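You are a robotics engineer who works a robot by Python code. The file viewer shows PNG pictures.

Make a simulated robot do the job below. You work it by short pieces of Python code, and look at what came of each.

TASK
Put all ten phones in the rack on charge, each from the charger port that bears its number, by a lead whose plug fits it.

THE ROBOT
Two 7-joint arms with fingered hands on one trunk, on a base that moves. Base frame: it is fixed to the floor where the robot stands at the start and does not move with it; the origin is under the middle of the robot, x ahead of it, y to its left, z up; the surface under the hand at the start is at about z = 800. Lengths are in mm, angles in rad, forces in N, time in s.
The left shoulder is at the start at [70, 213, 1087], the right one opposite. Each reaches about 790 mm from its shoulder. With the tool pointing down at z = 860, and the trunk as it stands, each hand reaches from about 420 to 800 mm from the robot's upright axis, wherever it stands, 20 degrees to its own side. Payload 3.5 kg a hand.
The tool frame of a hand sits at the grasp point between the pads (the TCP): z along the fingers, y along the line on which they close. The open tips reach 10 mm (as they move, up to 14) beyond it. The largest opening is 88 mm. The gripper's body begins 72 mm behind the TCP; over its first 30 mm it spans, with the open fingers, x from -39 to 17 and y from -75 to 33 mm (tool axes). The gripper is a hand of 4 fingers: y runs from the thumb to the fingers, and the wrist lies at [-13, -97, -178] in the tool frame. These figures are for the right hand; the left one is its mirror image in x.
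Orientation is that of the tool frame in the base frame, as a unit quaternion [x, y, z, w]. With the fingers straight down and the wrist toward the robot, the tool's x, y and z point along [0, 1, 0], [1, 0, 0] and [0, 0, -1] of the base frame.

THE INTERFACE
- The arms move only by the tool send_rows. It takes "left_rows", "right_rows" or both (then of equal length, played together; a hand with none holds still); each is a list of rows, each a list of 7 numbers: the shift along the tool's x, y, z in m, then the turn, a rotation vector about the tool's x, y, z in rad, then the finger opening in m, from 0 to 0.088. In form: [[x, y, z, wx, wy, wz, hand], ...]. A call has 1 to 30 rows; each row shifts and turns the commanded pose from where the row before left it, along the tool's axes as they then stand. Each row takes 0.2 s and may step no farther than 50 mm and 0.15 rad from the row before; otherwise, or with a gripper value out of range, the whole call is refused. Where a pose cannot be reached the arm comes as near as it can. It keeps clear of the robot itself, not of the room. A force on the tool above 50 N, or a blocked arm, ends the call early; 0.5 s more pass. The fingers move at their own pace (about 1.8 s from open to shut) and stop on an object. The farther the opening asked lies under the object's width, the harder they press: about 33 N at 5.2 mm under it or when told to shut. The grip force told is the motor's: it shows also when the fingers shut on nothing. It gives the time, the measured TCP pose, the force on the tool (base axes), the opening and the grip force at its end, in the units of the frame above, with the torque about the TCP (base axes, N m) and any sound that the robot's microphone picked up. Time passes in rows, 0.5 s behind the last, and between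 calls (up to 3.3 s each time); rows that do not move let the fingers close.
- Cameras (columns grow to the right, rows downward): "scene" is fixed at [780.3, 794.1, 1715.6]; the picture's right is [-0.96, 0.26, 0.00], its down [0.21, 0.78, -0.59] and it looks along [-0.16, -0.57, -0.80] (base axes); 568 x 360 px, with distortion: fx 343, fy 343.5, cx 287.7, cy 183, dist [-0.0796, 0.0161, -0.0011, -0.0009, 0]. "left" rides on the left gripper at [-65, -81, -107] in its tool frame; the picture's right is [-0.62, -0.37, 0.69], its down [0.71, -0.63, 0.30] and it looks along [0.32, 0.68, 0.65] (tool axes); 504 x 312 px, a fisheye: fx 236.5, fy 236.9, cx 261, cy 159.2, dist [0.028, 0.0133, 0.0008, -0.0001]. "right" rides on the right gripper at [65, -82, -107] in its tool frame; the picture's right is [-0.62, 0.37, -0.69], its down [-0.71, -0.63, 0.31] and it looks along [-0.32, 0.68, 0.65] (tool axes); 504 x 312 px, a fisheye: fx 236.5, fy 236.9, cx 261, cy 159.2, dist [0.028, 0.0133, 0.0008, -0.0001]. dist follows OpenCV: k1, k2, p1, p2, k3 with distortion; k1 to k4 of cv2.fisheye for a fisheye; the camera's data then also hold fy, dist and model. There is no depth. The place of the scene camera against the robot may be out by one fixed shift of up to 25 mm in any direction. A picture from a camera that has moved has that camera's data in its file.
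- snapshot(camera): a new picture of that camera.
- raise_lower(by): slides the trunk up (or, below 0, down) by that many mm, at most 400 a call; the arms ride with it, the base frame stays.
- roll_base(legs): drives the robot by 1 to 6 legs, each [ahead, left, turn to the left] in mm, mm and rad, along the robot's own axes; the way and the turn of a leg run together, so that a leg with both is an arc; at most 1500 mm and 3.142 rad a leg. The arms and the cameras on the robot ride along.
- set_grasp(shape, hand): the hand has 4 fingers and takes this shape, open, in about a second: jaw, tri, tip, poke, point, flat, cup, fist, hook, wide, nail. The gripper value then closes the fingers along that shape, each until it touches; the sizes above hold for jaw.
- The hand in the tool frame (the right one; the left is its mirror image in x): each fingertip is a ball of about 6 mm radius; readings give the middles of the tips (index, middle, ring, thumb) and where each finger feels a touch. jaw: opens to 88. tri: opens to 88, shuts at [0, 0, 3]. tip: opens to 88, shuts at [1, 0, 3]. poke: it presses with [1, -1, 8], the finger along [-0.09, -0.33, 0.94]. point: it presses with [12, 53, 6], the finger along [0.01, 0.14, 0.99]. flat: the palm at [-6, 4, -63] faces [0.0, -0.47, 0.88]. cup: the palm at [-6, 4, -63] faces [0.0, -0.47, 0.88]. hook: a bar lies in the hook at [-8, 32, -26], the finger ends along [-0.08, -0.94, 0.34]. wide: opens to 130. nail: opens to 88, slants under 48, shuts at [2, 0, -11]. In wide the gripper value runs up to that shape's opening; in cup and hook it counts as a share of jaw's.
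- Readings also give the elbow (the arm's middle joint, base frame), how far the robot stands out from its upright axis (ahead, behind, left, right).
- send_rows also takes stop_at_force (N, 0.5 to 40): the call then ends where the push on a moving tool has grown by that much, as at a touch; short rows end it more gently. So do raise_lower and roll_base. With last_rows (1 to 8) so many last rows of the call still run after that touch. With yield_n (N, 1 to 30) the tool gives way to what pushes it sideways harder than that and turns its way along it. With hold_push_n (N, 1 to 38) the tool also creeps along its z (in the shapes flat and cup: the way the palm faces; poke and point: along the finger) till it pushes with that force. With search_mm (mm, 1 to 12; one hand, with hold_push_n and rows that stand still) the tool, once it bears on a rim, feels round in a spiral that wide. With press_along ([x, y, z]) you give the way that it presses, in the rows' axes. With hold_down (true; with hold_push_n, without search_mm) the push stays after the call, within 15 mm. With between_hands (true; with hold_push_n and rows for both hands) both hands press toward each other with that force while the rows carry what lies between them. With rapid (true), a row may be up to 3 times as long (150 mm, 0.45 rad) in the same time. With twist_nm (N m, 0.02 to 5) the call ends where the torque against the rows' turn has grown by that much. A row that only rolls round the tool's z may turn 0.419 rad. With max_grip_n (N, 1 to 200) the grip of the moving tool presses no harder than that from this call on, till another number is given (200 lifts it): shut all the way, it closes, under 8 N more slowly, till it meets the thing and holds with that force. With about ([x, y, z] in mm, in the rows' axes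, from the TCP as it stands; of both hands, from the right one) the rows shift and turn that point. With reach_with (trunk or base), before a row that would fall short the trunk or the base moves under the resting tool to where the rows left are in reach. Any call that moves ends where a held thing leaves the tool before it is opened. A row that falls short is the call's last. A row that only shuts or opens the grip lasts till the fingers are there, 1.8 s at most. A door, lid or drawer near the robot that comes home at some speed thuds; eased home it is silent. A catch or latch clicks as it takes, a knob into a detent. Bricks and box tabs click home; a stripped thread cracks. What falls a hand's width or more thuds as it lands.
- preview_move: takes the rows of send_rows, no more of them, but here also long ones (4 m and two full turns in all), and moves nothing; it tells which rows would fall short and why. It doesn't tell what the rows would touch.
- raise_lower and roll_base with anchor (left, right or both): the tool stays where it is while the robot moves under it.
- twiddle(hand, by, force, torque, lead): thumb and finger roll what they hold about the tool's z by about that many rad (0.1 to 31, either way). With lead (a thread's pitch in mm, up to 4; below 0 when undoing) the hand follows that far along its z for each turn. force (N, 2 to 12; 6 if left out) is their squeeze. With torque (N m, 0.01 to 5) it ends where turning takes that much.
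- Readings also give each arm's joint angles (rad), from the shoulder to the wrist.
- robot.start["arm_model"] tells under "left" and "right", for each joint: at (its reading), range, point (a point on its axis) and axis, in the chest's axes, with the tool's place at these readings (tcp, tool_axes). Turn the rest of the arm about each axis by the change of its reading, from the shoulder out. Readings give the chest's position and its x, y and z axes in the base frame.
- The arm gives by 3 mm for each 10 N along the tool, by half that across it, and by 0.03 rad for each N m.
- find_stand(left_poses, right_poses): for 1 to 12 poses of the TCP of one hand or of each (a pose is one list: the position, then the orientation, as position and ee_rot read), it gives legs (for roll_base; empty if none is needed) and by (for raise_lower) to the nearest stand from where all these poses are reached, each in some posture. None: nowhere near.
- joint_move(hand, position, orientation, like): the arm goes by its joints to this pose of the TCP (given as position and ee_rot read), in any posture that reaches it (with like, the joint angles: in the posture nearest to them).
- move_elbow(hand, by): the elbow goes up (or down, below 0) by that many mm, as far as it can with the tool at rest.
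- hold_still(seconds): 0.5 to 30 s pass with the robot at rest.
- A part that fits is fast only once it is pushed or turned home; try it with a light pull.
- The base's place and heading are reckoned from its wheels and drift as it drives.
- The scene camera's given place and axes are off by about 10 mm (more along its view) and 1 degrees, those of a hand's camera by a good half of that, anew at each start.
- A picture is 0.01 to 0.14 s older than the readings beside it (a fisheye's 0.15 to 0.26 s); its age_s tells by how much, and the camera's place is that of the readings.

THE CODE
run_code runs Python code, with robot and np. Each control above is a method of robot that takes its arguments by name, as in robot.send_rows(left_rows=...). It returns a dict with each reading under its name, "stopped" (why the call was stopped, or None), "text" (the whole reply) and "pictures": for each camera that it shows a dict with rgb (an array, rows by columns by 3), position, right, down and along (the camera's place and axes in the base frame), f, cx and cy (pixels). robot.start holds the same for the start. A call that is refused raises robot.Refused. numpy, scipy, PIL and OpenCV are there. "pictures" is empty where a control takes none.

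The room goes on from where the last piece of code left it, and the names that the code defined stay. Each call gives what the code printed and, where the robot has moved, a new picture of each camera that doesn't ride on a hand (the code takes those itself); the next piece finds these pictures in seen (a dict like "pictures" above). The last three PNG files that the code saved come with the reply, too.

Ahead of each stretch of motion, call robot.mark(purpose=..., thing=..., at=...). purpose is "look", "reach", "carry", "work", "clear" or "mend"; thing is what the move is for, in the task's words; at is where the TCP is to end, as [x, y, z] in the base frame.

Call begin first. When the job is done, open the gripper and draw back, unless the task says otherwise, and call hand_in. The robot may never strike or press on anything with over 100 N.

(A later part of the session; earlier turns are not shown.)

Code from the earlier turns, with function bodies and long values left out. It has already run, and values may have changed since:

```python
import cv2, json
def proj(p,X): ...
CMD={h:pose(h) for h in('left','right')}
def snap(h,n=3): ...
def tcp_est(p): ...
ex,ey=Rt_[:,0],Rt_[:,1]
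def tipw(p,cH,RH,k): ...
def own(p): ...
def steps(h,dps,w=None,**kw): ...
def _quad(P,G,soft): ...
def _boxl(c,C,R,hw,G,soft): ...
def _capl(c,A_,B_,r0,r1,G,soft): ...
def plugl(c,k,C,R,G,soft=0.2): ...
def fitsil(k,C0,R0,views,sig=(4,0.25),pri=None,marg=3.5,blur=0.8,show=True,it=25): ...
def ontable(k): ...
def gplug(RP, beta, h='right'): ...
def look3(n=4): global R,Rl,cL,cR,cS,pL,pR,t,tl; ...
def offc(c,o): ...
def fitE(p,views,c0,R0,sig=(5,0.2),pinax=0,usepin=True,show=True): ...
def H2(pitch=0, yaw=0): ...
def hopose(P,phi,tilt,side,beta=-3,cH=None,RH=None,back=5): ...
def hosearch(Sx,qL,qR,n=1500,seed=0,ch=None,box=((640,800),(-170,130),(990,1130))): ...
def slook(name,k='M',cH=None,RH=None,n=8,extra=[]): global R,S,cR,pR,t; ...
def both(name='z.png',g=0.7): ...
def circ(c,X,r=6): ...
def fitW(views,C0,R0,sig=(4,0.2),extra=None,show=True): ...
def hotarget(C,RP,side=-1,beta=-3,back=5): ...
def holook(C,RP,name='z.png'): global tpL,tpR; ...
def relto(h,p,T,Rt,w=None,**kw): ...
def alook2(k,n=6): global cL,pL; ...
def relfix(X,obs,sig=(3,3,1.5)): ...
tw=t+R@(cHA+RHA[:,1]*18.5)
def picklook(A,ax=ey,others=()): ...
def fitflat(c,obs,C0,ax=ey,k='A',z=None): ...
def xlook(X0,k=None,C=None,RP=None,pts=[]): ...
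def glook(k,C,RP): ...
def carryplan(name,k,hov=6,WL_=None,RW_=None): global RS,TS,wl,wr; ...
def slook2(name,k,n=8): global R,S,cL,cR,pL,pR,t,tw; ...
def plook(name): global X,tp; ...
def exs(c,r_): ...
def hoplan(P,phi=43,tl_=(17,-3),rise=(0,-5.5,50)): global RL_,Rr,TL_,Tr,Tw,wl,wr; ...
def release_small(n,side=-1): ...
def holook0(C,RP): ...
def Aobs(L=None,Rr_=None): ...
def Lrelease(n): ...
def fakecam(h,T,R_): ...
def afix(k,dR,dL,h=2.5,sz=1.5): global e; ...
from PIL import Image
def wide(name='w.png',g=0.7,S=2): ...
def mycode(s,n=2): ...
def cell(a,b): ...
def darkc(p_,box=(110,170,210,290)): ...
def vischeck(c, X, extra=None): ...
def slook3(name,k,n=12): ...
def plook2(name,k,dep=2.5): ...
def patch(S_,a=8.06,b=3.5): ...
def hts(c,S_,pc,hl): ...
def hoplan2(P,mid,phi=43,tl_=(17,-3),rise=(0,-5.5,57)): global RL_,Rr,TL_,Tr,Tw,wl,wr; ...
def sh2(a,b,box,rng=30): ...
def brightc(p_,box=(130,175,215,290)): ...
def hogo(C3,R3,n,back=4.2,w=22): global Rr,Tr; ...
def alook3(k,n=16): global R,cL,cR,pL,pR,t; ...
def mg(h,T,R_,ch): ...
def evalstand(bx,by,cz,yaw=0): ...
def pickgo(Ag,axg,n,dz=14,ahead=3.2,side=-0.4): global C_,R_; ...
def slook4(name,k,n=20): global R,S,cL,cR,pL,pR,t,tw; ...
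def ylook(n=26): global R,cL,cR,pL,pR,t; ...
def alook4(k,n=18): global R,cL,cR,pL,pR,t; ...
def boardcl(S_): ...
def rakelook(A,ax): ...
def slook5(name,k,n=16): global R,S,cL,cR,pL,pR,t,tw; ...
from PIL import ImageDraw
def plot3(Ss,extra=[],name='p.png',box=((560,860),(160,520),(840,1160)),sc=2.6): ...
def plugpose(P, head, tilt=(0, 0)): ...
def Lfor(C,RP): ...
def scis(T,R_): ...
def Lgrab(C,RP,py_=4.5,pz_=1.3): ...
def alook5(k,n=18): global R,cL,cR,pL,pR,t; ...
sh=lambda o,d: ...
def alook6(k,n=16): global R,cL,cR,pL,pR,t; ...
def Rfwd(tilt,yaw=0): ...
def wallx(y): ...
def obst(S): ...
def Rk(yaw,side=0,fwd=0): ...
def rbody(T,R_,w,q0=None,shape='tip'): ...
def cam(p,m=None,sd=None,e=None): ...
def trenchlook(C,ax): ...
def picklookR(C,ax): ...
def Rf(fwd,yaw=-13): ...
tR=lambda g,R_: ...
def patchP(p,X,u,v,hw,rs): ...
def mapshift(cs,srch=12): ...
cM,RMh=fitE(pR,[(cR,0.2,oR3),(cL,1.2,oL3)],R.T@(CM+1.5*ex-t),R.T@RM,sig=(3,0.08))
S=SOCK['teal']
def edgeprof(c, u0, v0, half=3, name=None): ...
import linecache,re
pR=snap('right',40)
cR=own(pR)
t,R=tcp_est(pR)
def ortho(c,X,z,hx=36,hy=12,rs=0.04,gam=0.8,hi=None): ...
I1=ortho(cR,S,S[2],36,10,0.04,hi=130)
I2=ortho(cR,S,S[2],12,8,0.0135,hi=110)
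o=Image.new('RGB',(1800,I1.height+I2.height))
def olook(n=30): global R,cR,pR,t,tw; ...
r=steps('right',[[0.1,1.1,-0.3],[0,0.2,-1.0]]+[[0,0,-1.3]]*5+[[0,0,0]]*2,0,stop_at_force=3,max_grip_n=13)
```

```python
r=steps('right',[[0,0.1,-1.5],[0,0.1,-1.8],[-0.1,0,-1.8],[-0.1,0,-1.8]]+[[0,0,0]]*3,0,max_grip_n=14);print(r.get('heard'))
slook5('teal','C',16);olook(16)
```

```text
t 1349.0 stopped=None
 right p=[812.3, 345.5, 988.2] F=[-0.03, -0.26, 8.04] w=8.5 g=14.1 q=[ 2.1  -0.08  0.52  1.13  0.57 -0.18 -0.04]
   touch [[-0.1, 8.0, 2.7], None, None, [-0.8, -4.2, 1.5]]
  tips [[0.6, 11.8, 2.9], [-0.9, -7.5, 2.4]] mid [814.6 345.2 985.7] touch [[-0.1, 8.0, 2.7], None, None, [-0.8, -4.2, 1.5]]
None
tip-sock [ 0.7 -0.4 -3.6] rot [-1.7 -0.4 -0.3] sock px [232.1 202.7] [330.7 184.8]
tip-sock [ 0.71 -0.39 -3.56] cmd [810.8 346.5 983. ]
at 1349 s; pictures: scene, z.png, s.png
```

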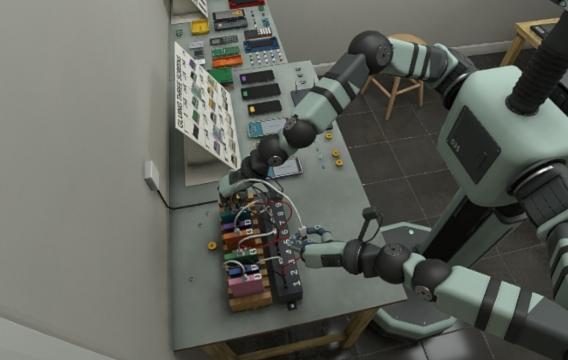

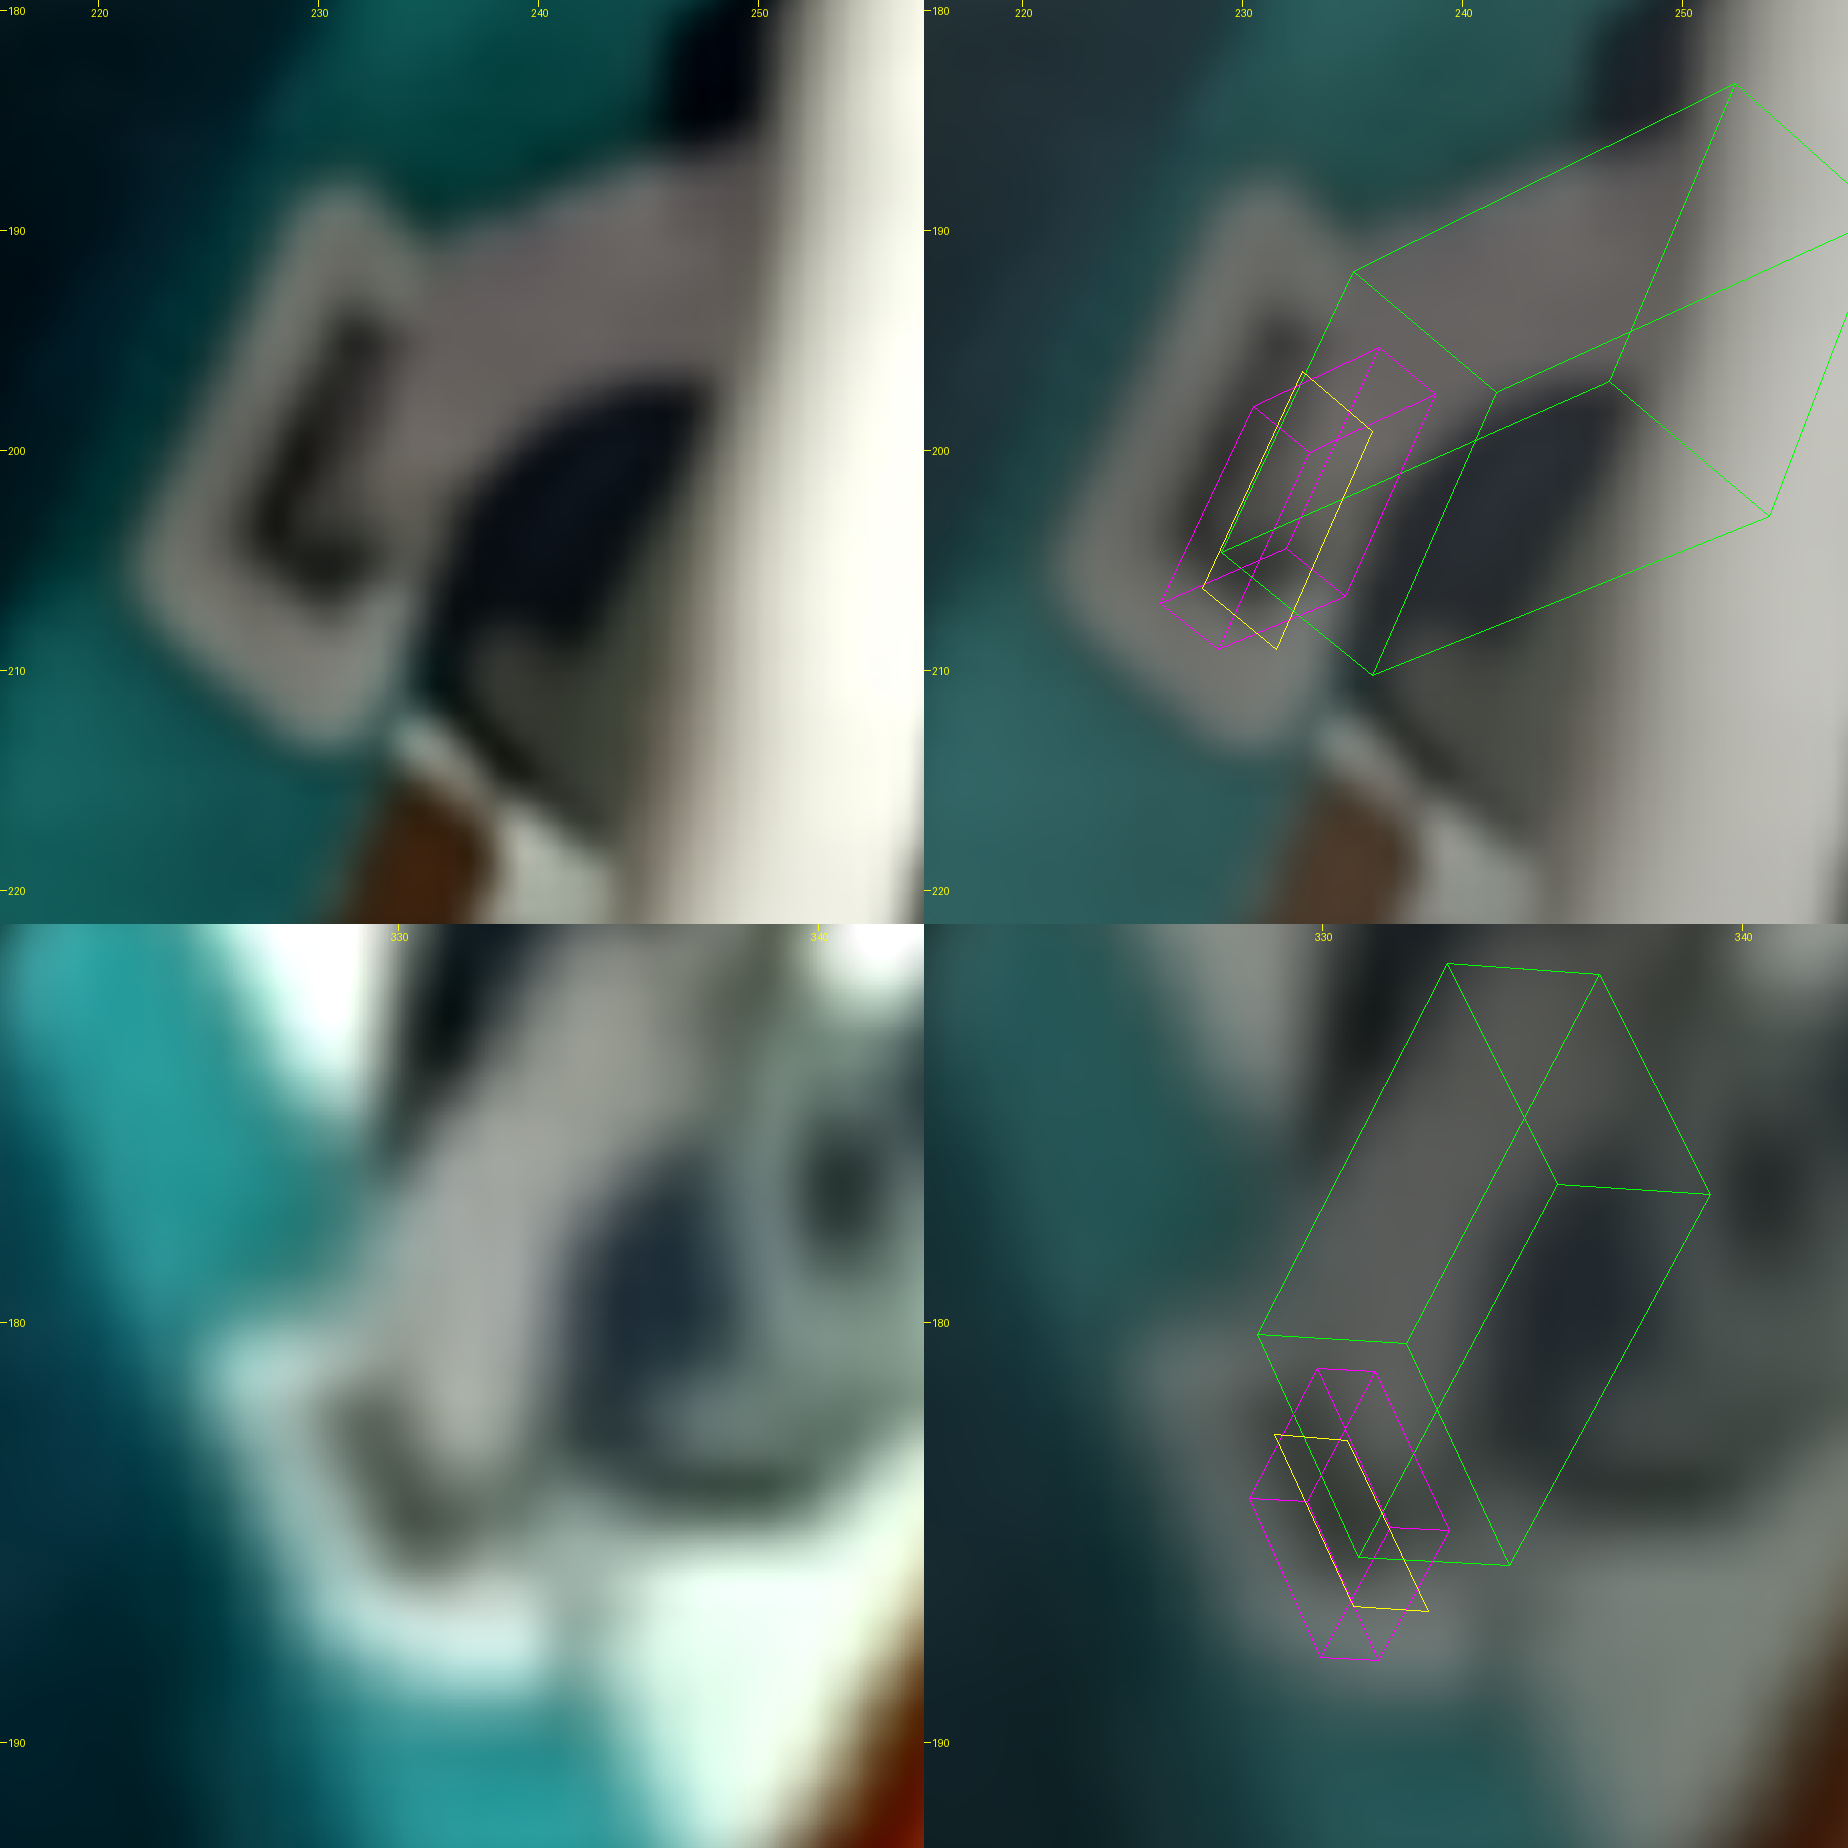

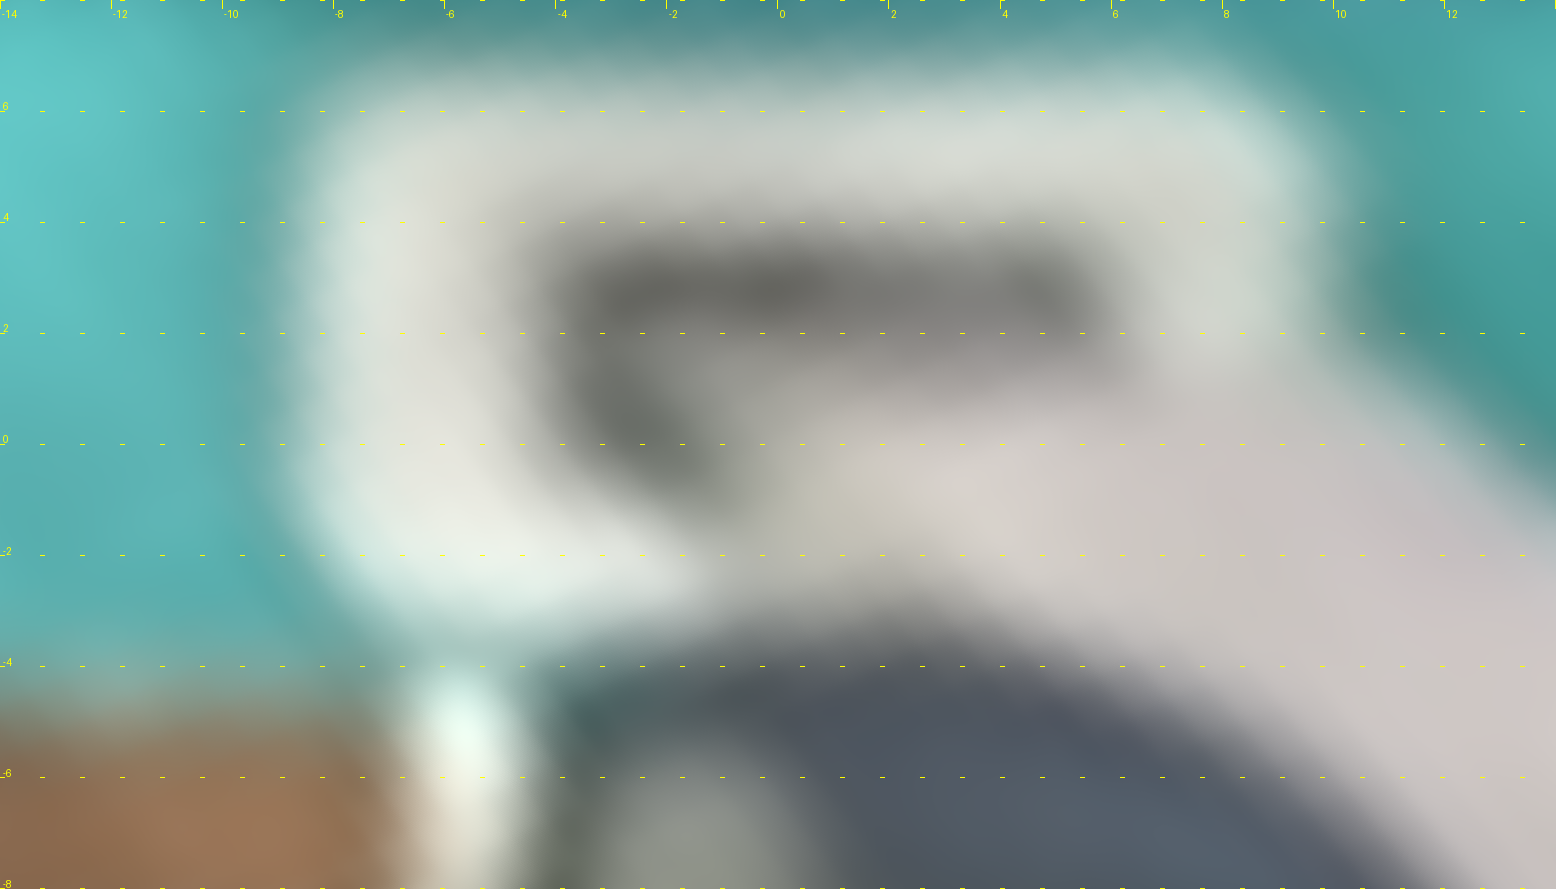

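```python
r=steps('right',[[-0.3,1.0,0],[-0.3,1.0,0],[-0.2,0.7,0]]+[[0,0,0]]*3,0,max_grip_n=15);print(r.get('heard'))
slook5('teal','C',16);olook(16)
```

```text
t 1350.3 stopped=None
 right p=[812.1, 348.0, 985.5] F=[0.51, -0.43, 7.68] w=8.9 g=15.0 q=[ 2.1  -0.08  0.53  1.14  0.58 -0.18 -0.04]
   touch [[1.2, 7.6, 2.4], None, None, [-1.1, -3.6, 2.0]]
  tips [[0.6, 11.8, 2.9], [-0.9, -7.5, 2.4]] mid [814.4 347.7 983. ] touch [[1.2, 7.6, 2.4], None, None, [-1.1, -3.6, 2.0]]
None
tip-sock [-0.2  2.2 -4.9] rot [-1.8 -0.4 -0.2] sock px [236.4 203.3] [330.7 184.9]
tip-sock [-0.18  2.22 -4.86] cmd [810.  349.2 983. ]
at 1351 s; pictures: scene, z.png, s.png
```

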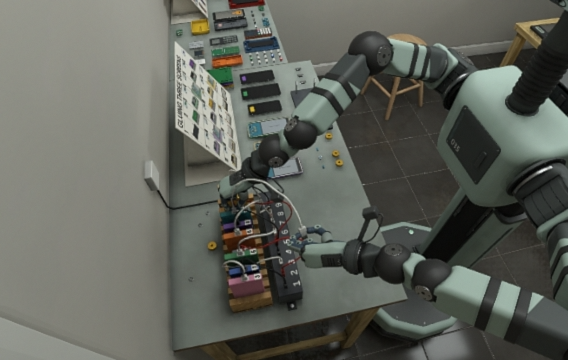

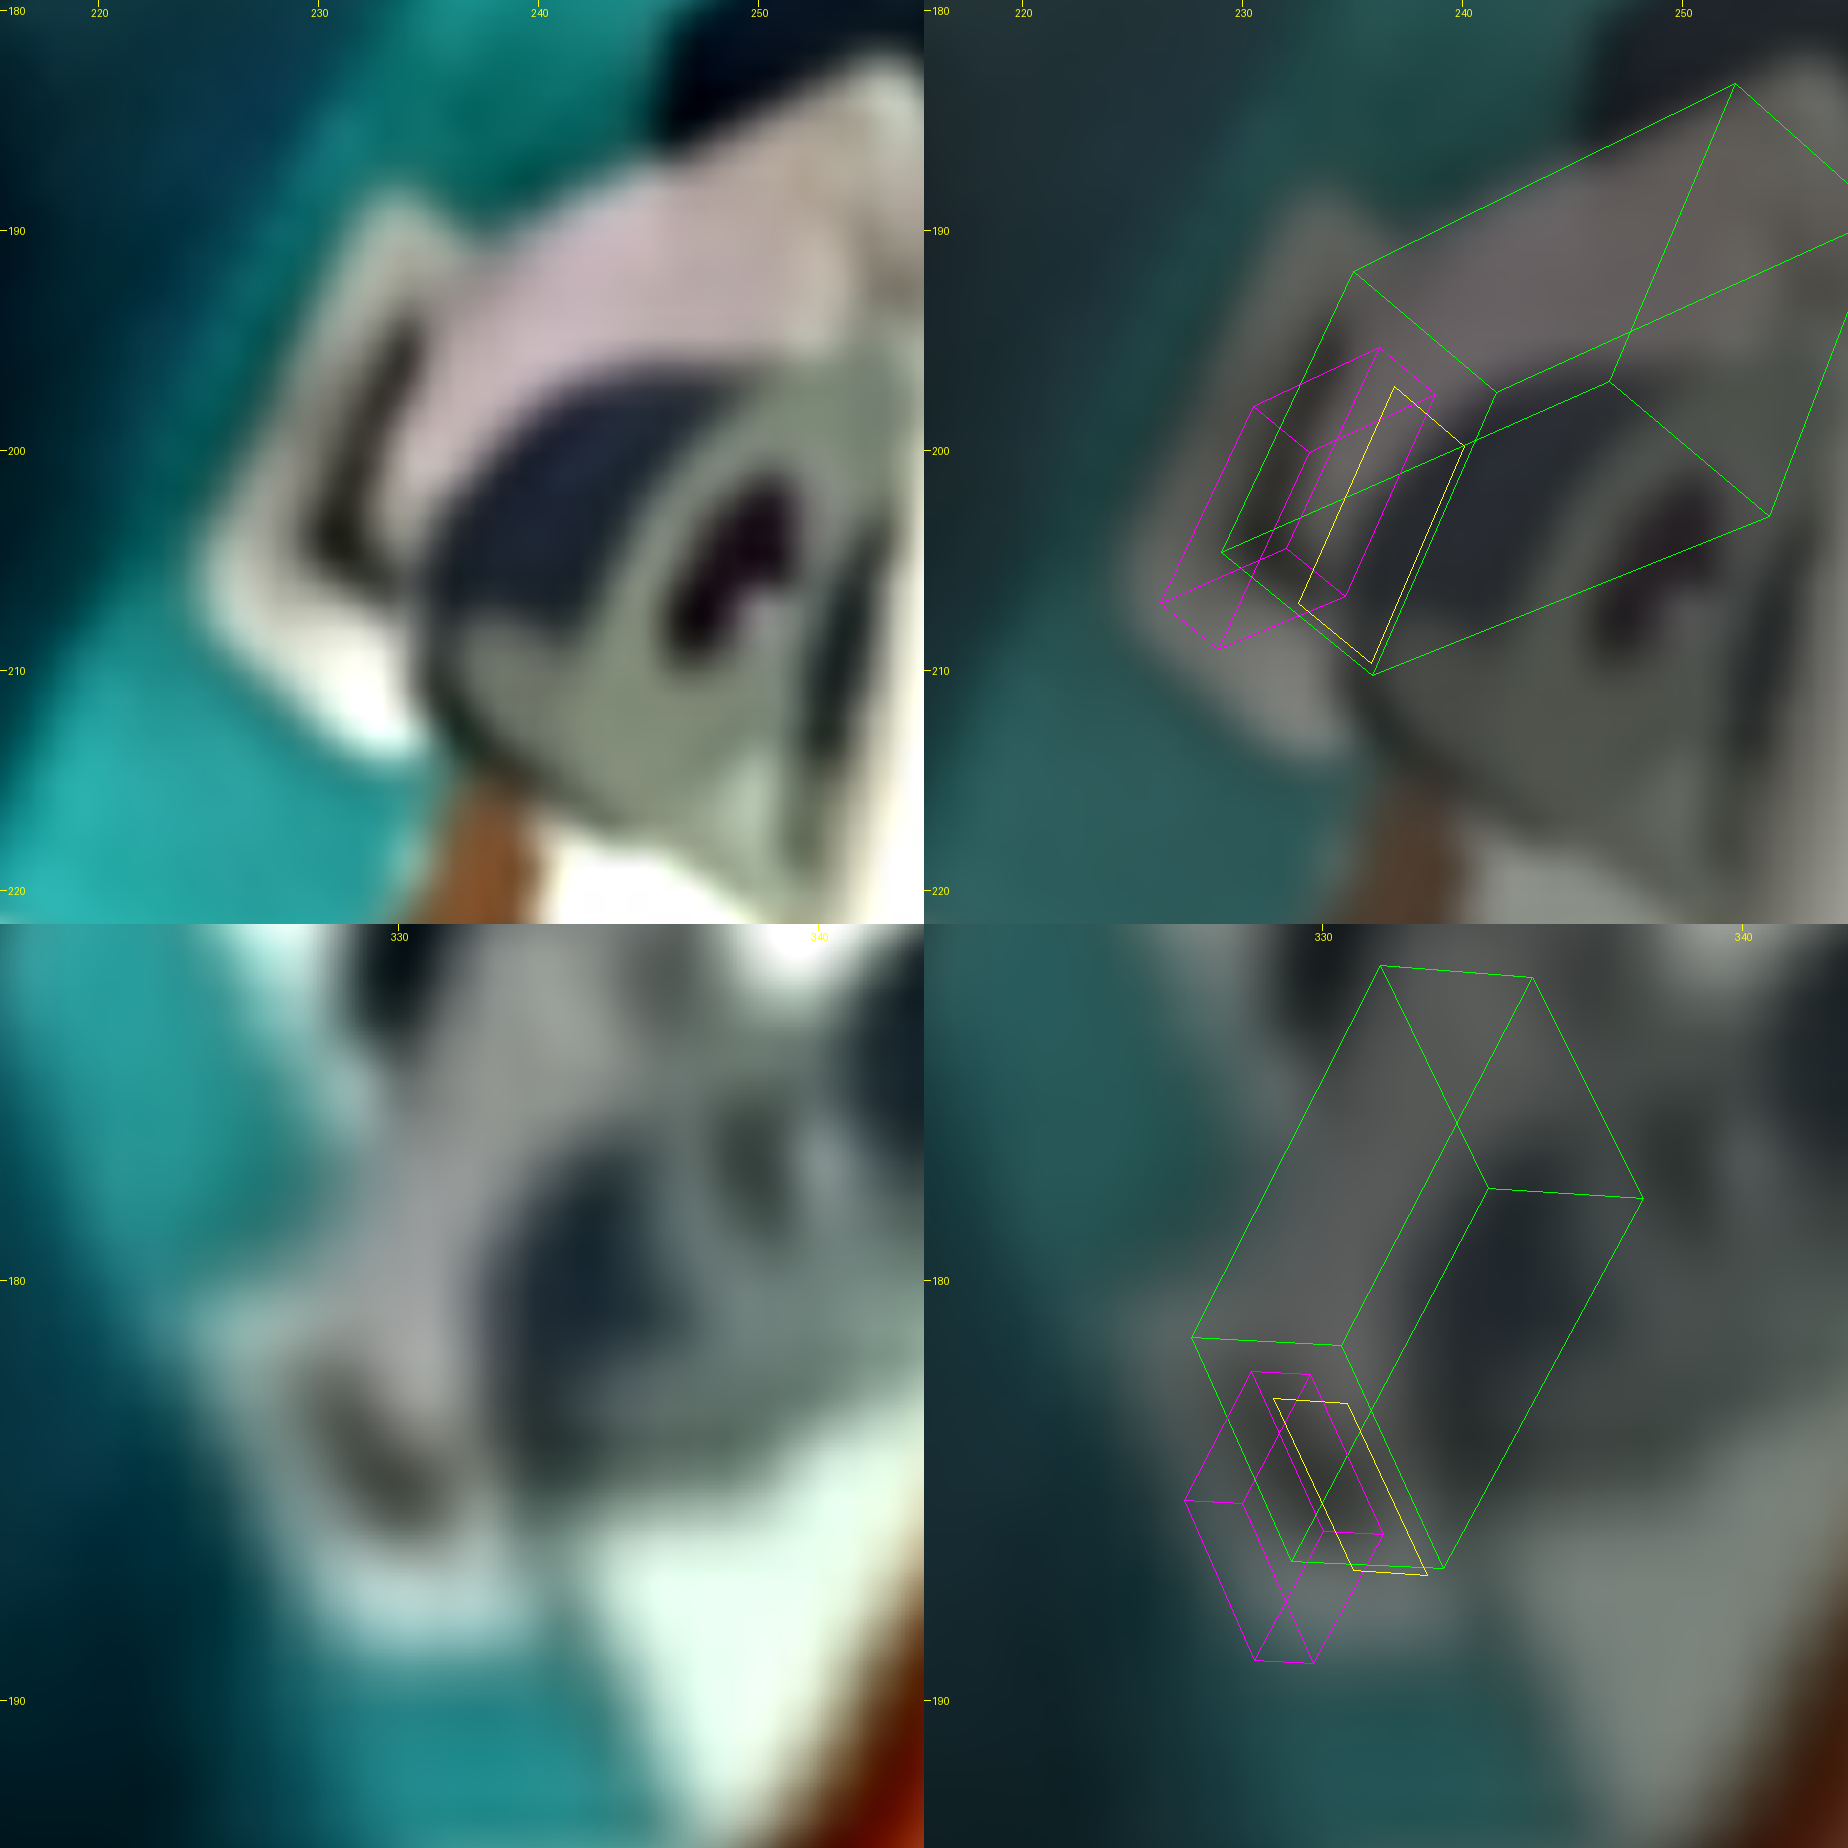

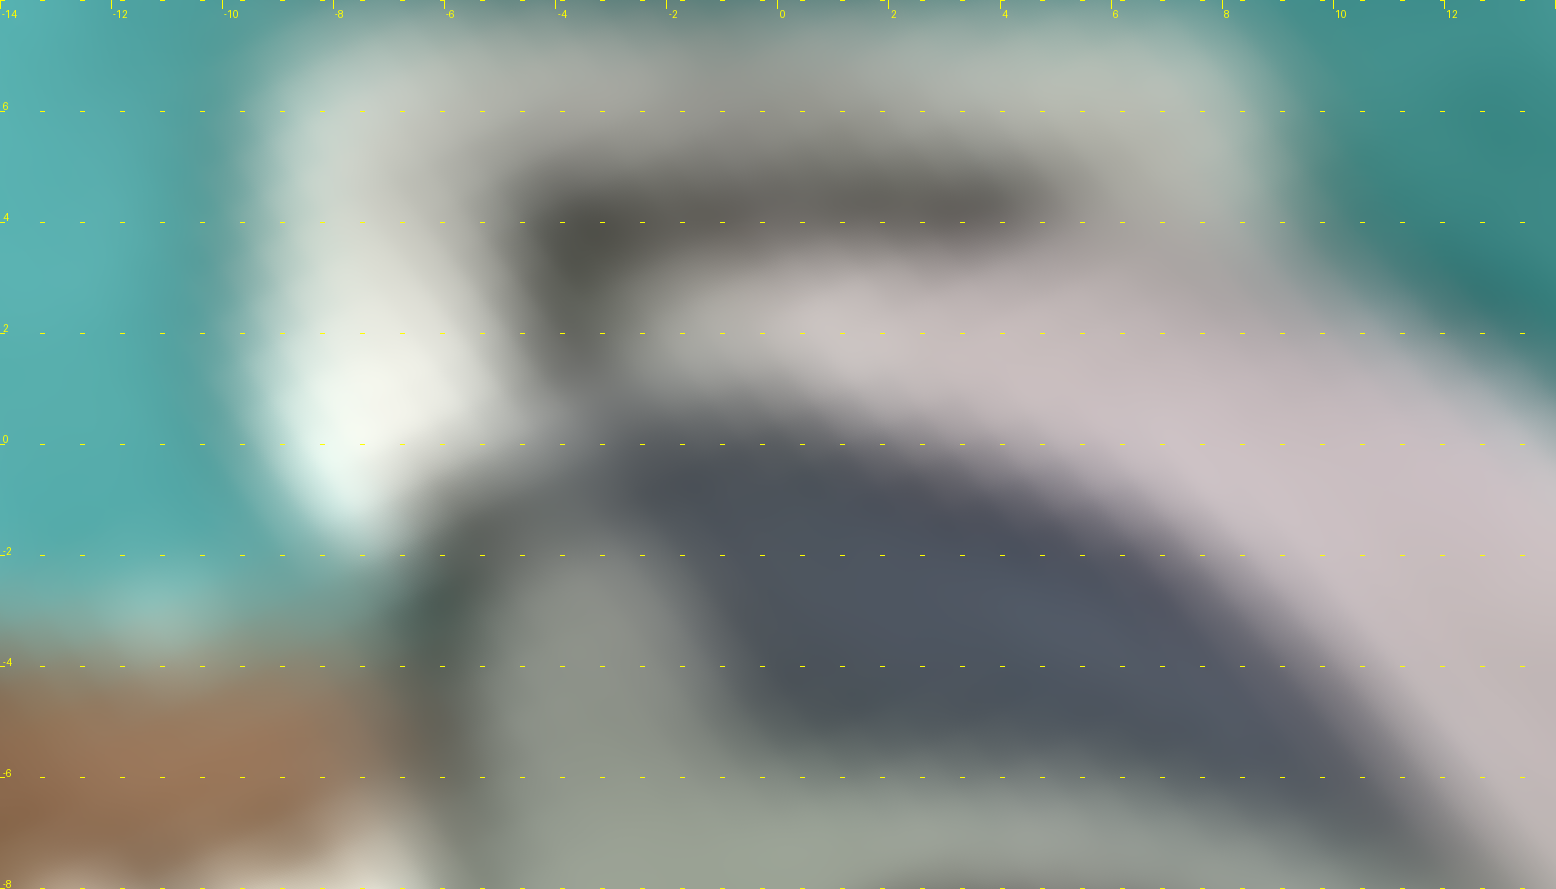

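```python
r=steps('right',[[0,0.2,-1.5],[0,0.2,-1.5],[0,0.1,-1.5],[0,0,-1.0]]+[[0,0,0]]*3,0,max_grip_n=17);print(r.get('heard'))
slook5('teal','C',16);olook(16)
```

```text
t 1352.0 stopped=None
 right p=[812.7, 348.8, 982.1] F=[0.11, -0.33, 9.17] w=8.3 g=16.9 q=[ 2.09 -0.08  0.52  1.14  0.57 -0.17 -0.04]
   touch [[-0.9, 8.8, 2.3], None, None, [-1.7, -2.8, 1.9]]
 heard: snap
  tips [[1.0, 12.2, 3.0], [-0.9, -7.5, 2.4]] mid [815.2 348.7 979.6] touch [[-0.9, 8.8, 2.3], None, None, [-1.7, -2.8, 1.9]]
snap
tip-sock [-0.   3.  -8.6] rot [-1.7 -0.5 -0.2] sock px [240.7 202.7] [330.6 184.8]
tip-sock [-0.03  3.04 -8.63] cmd [810.  349.7 977.5]
at 1352 s; pictures: scene, z.png, s.png
```

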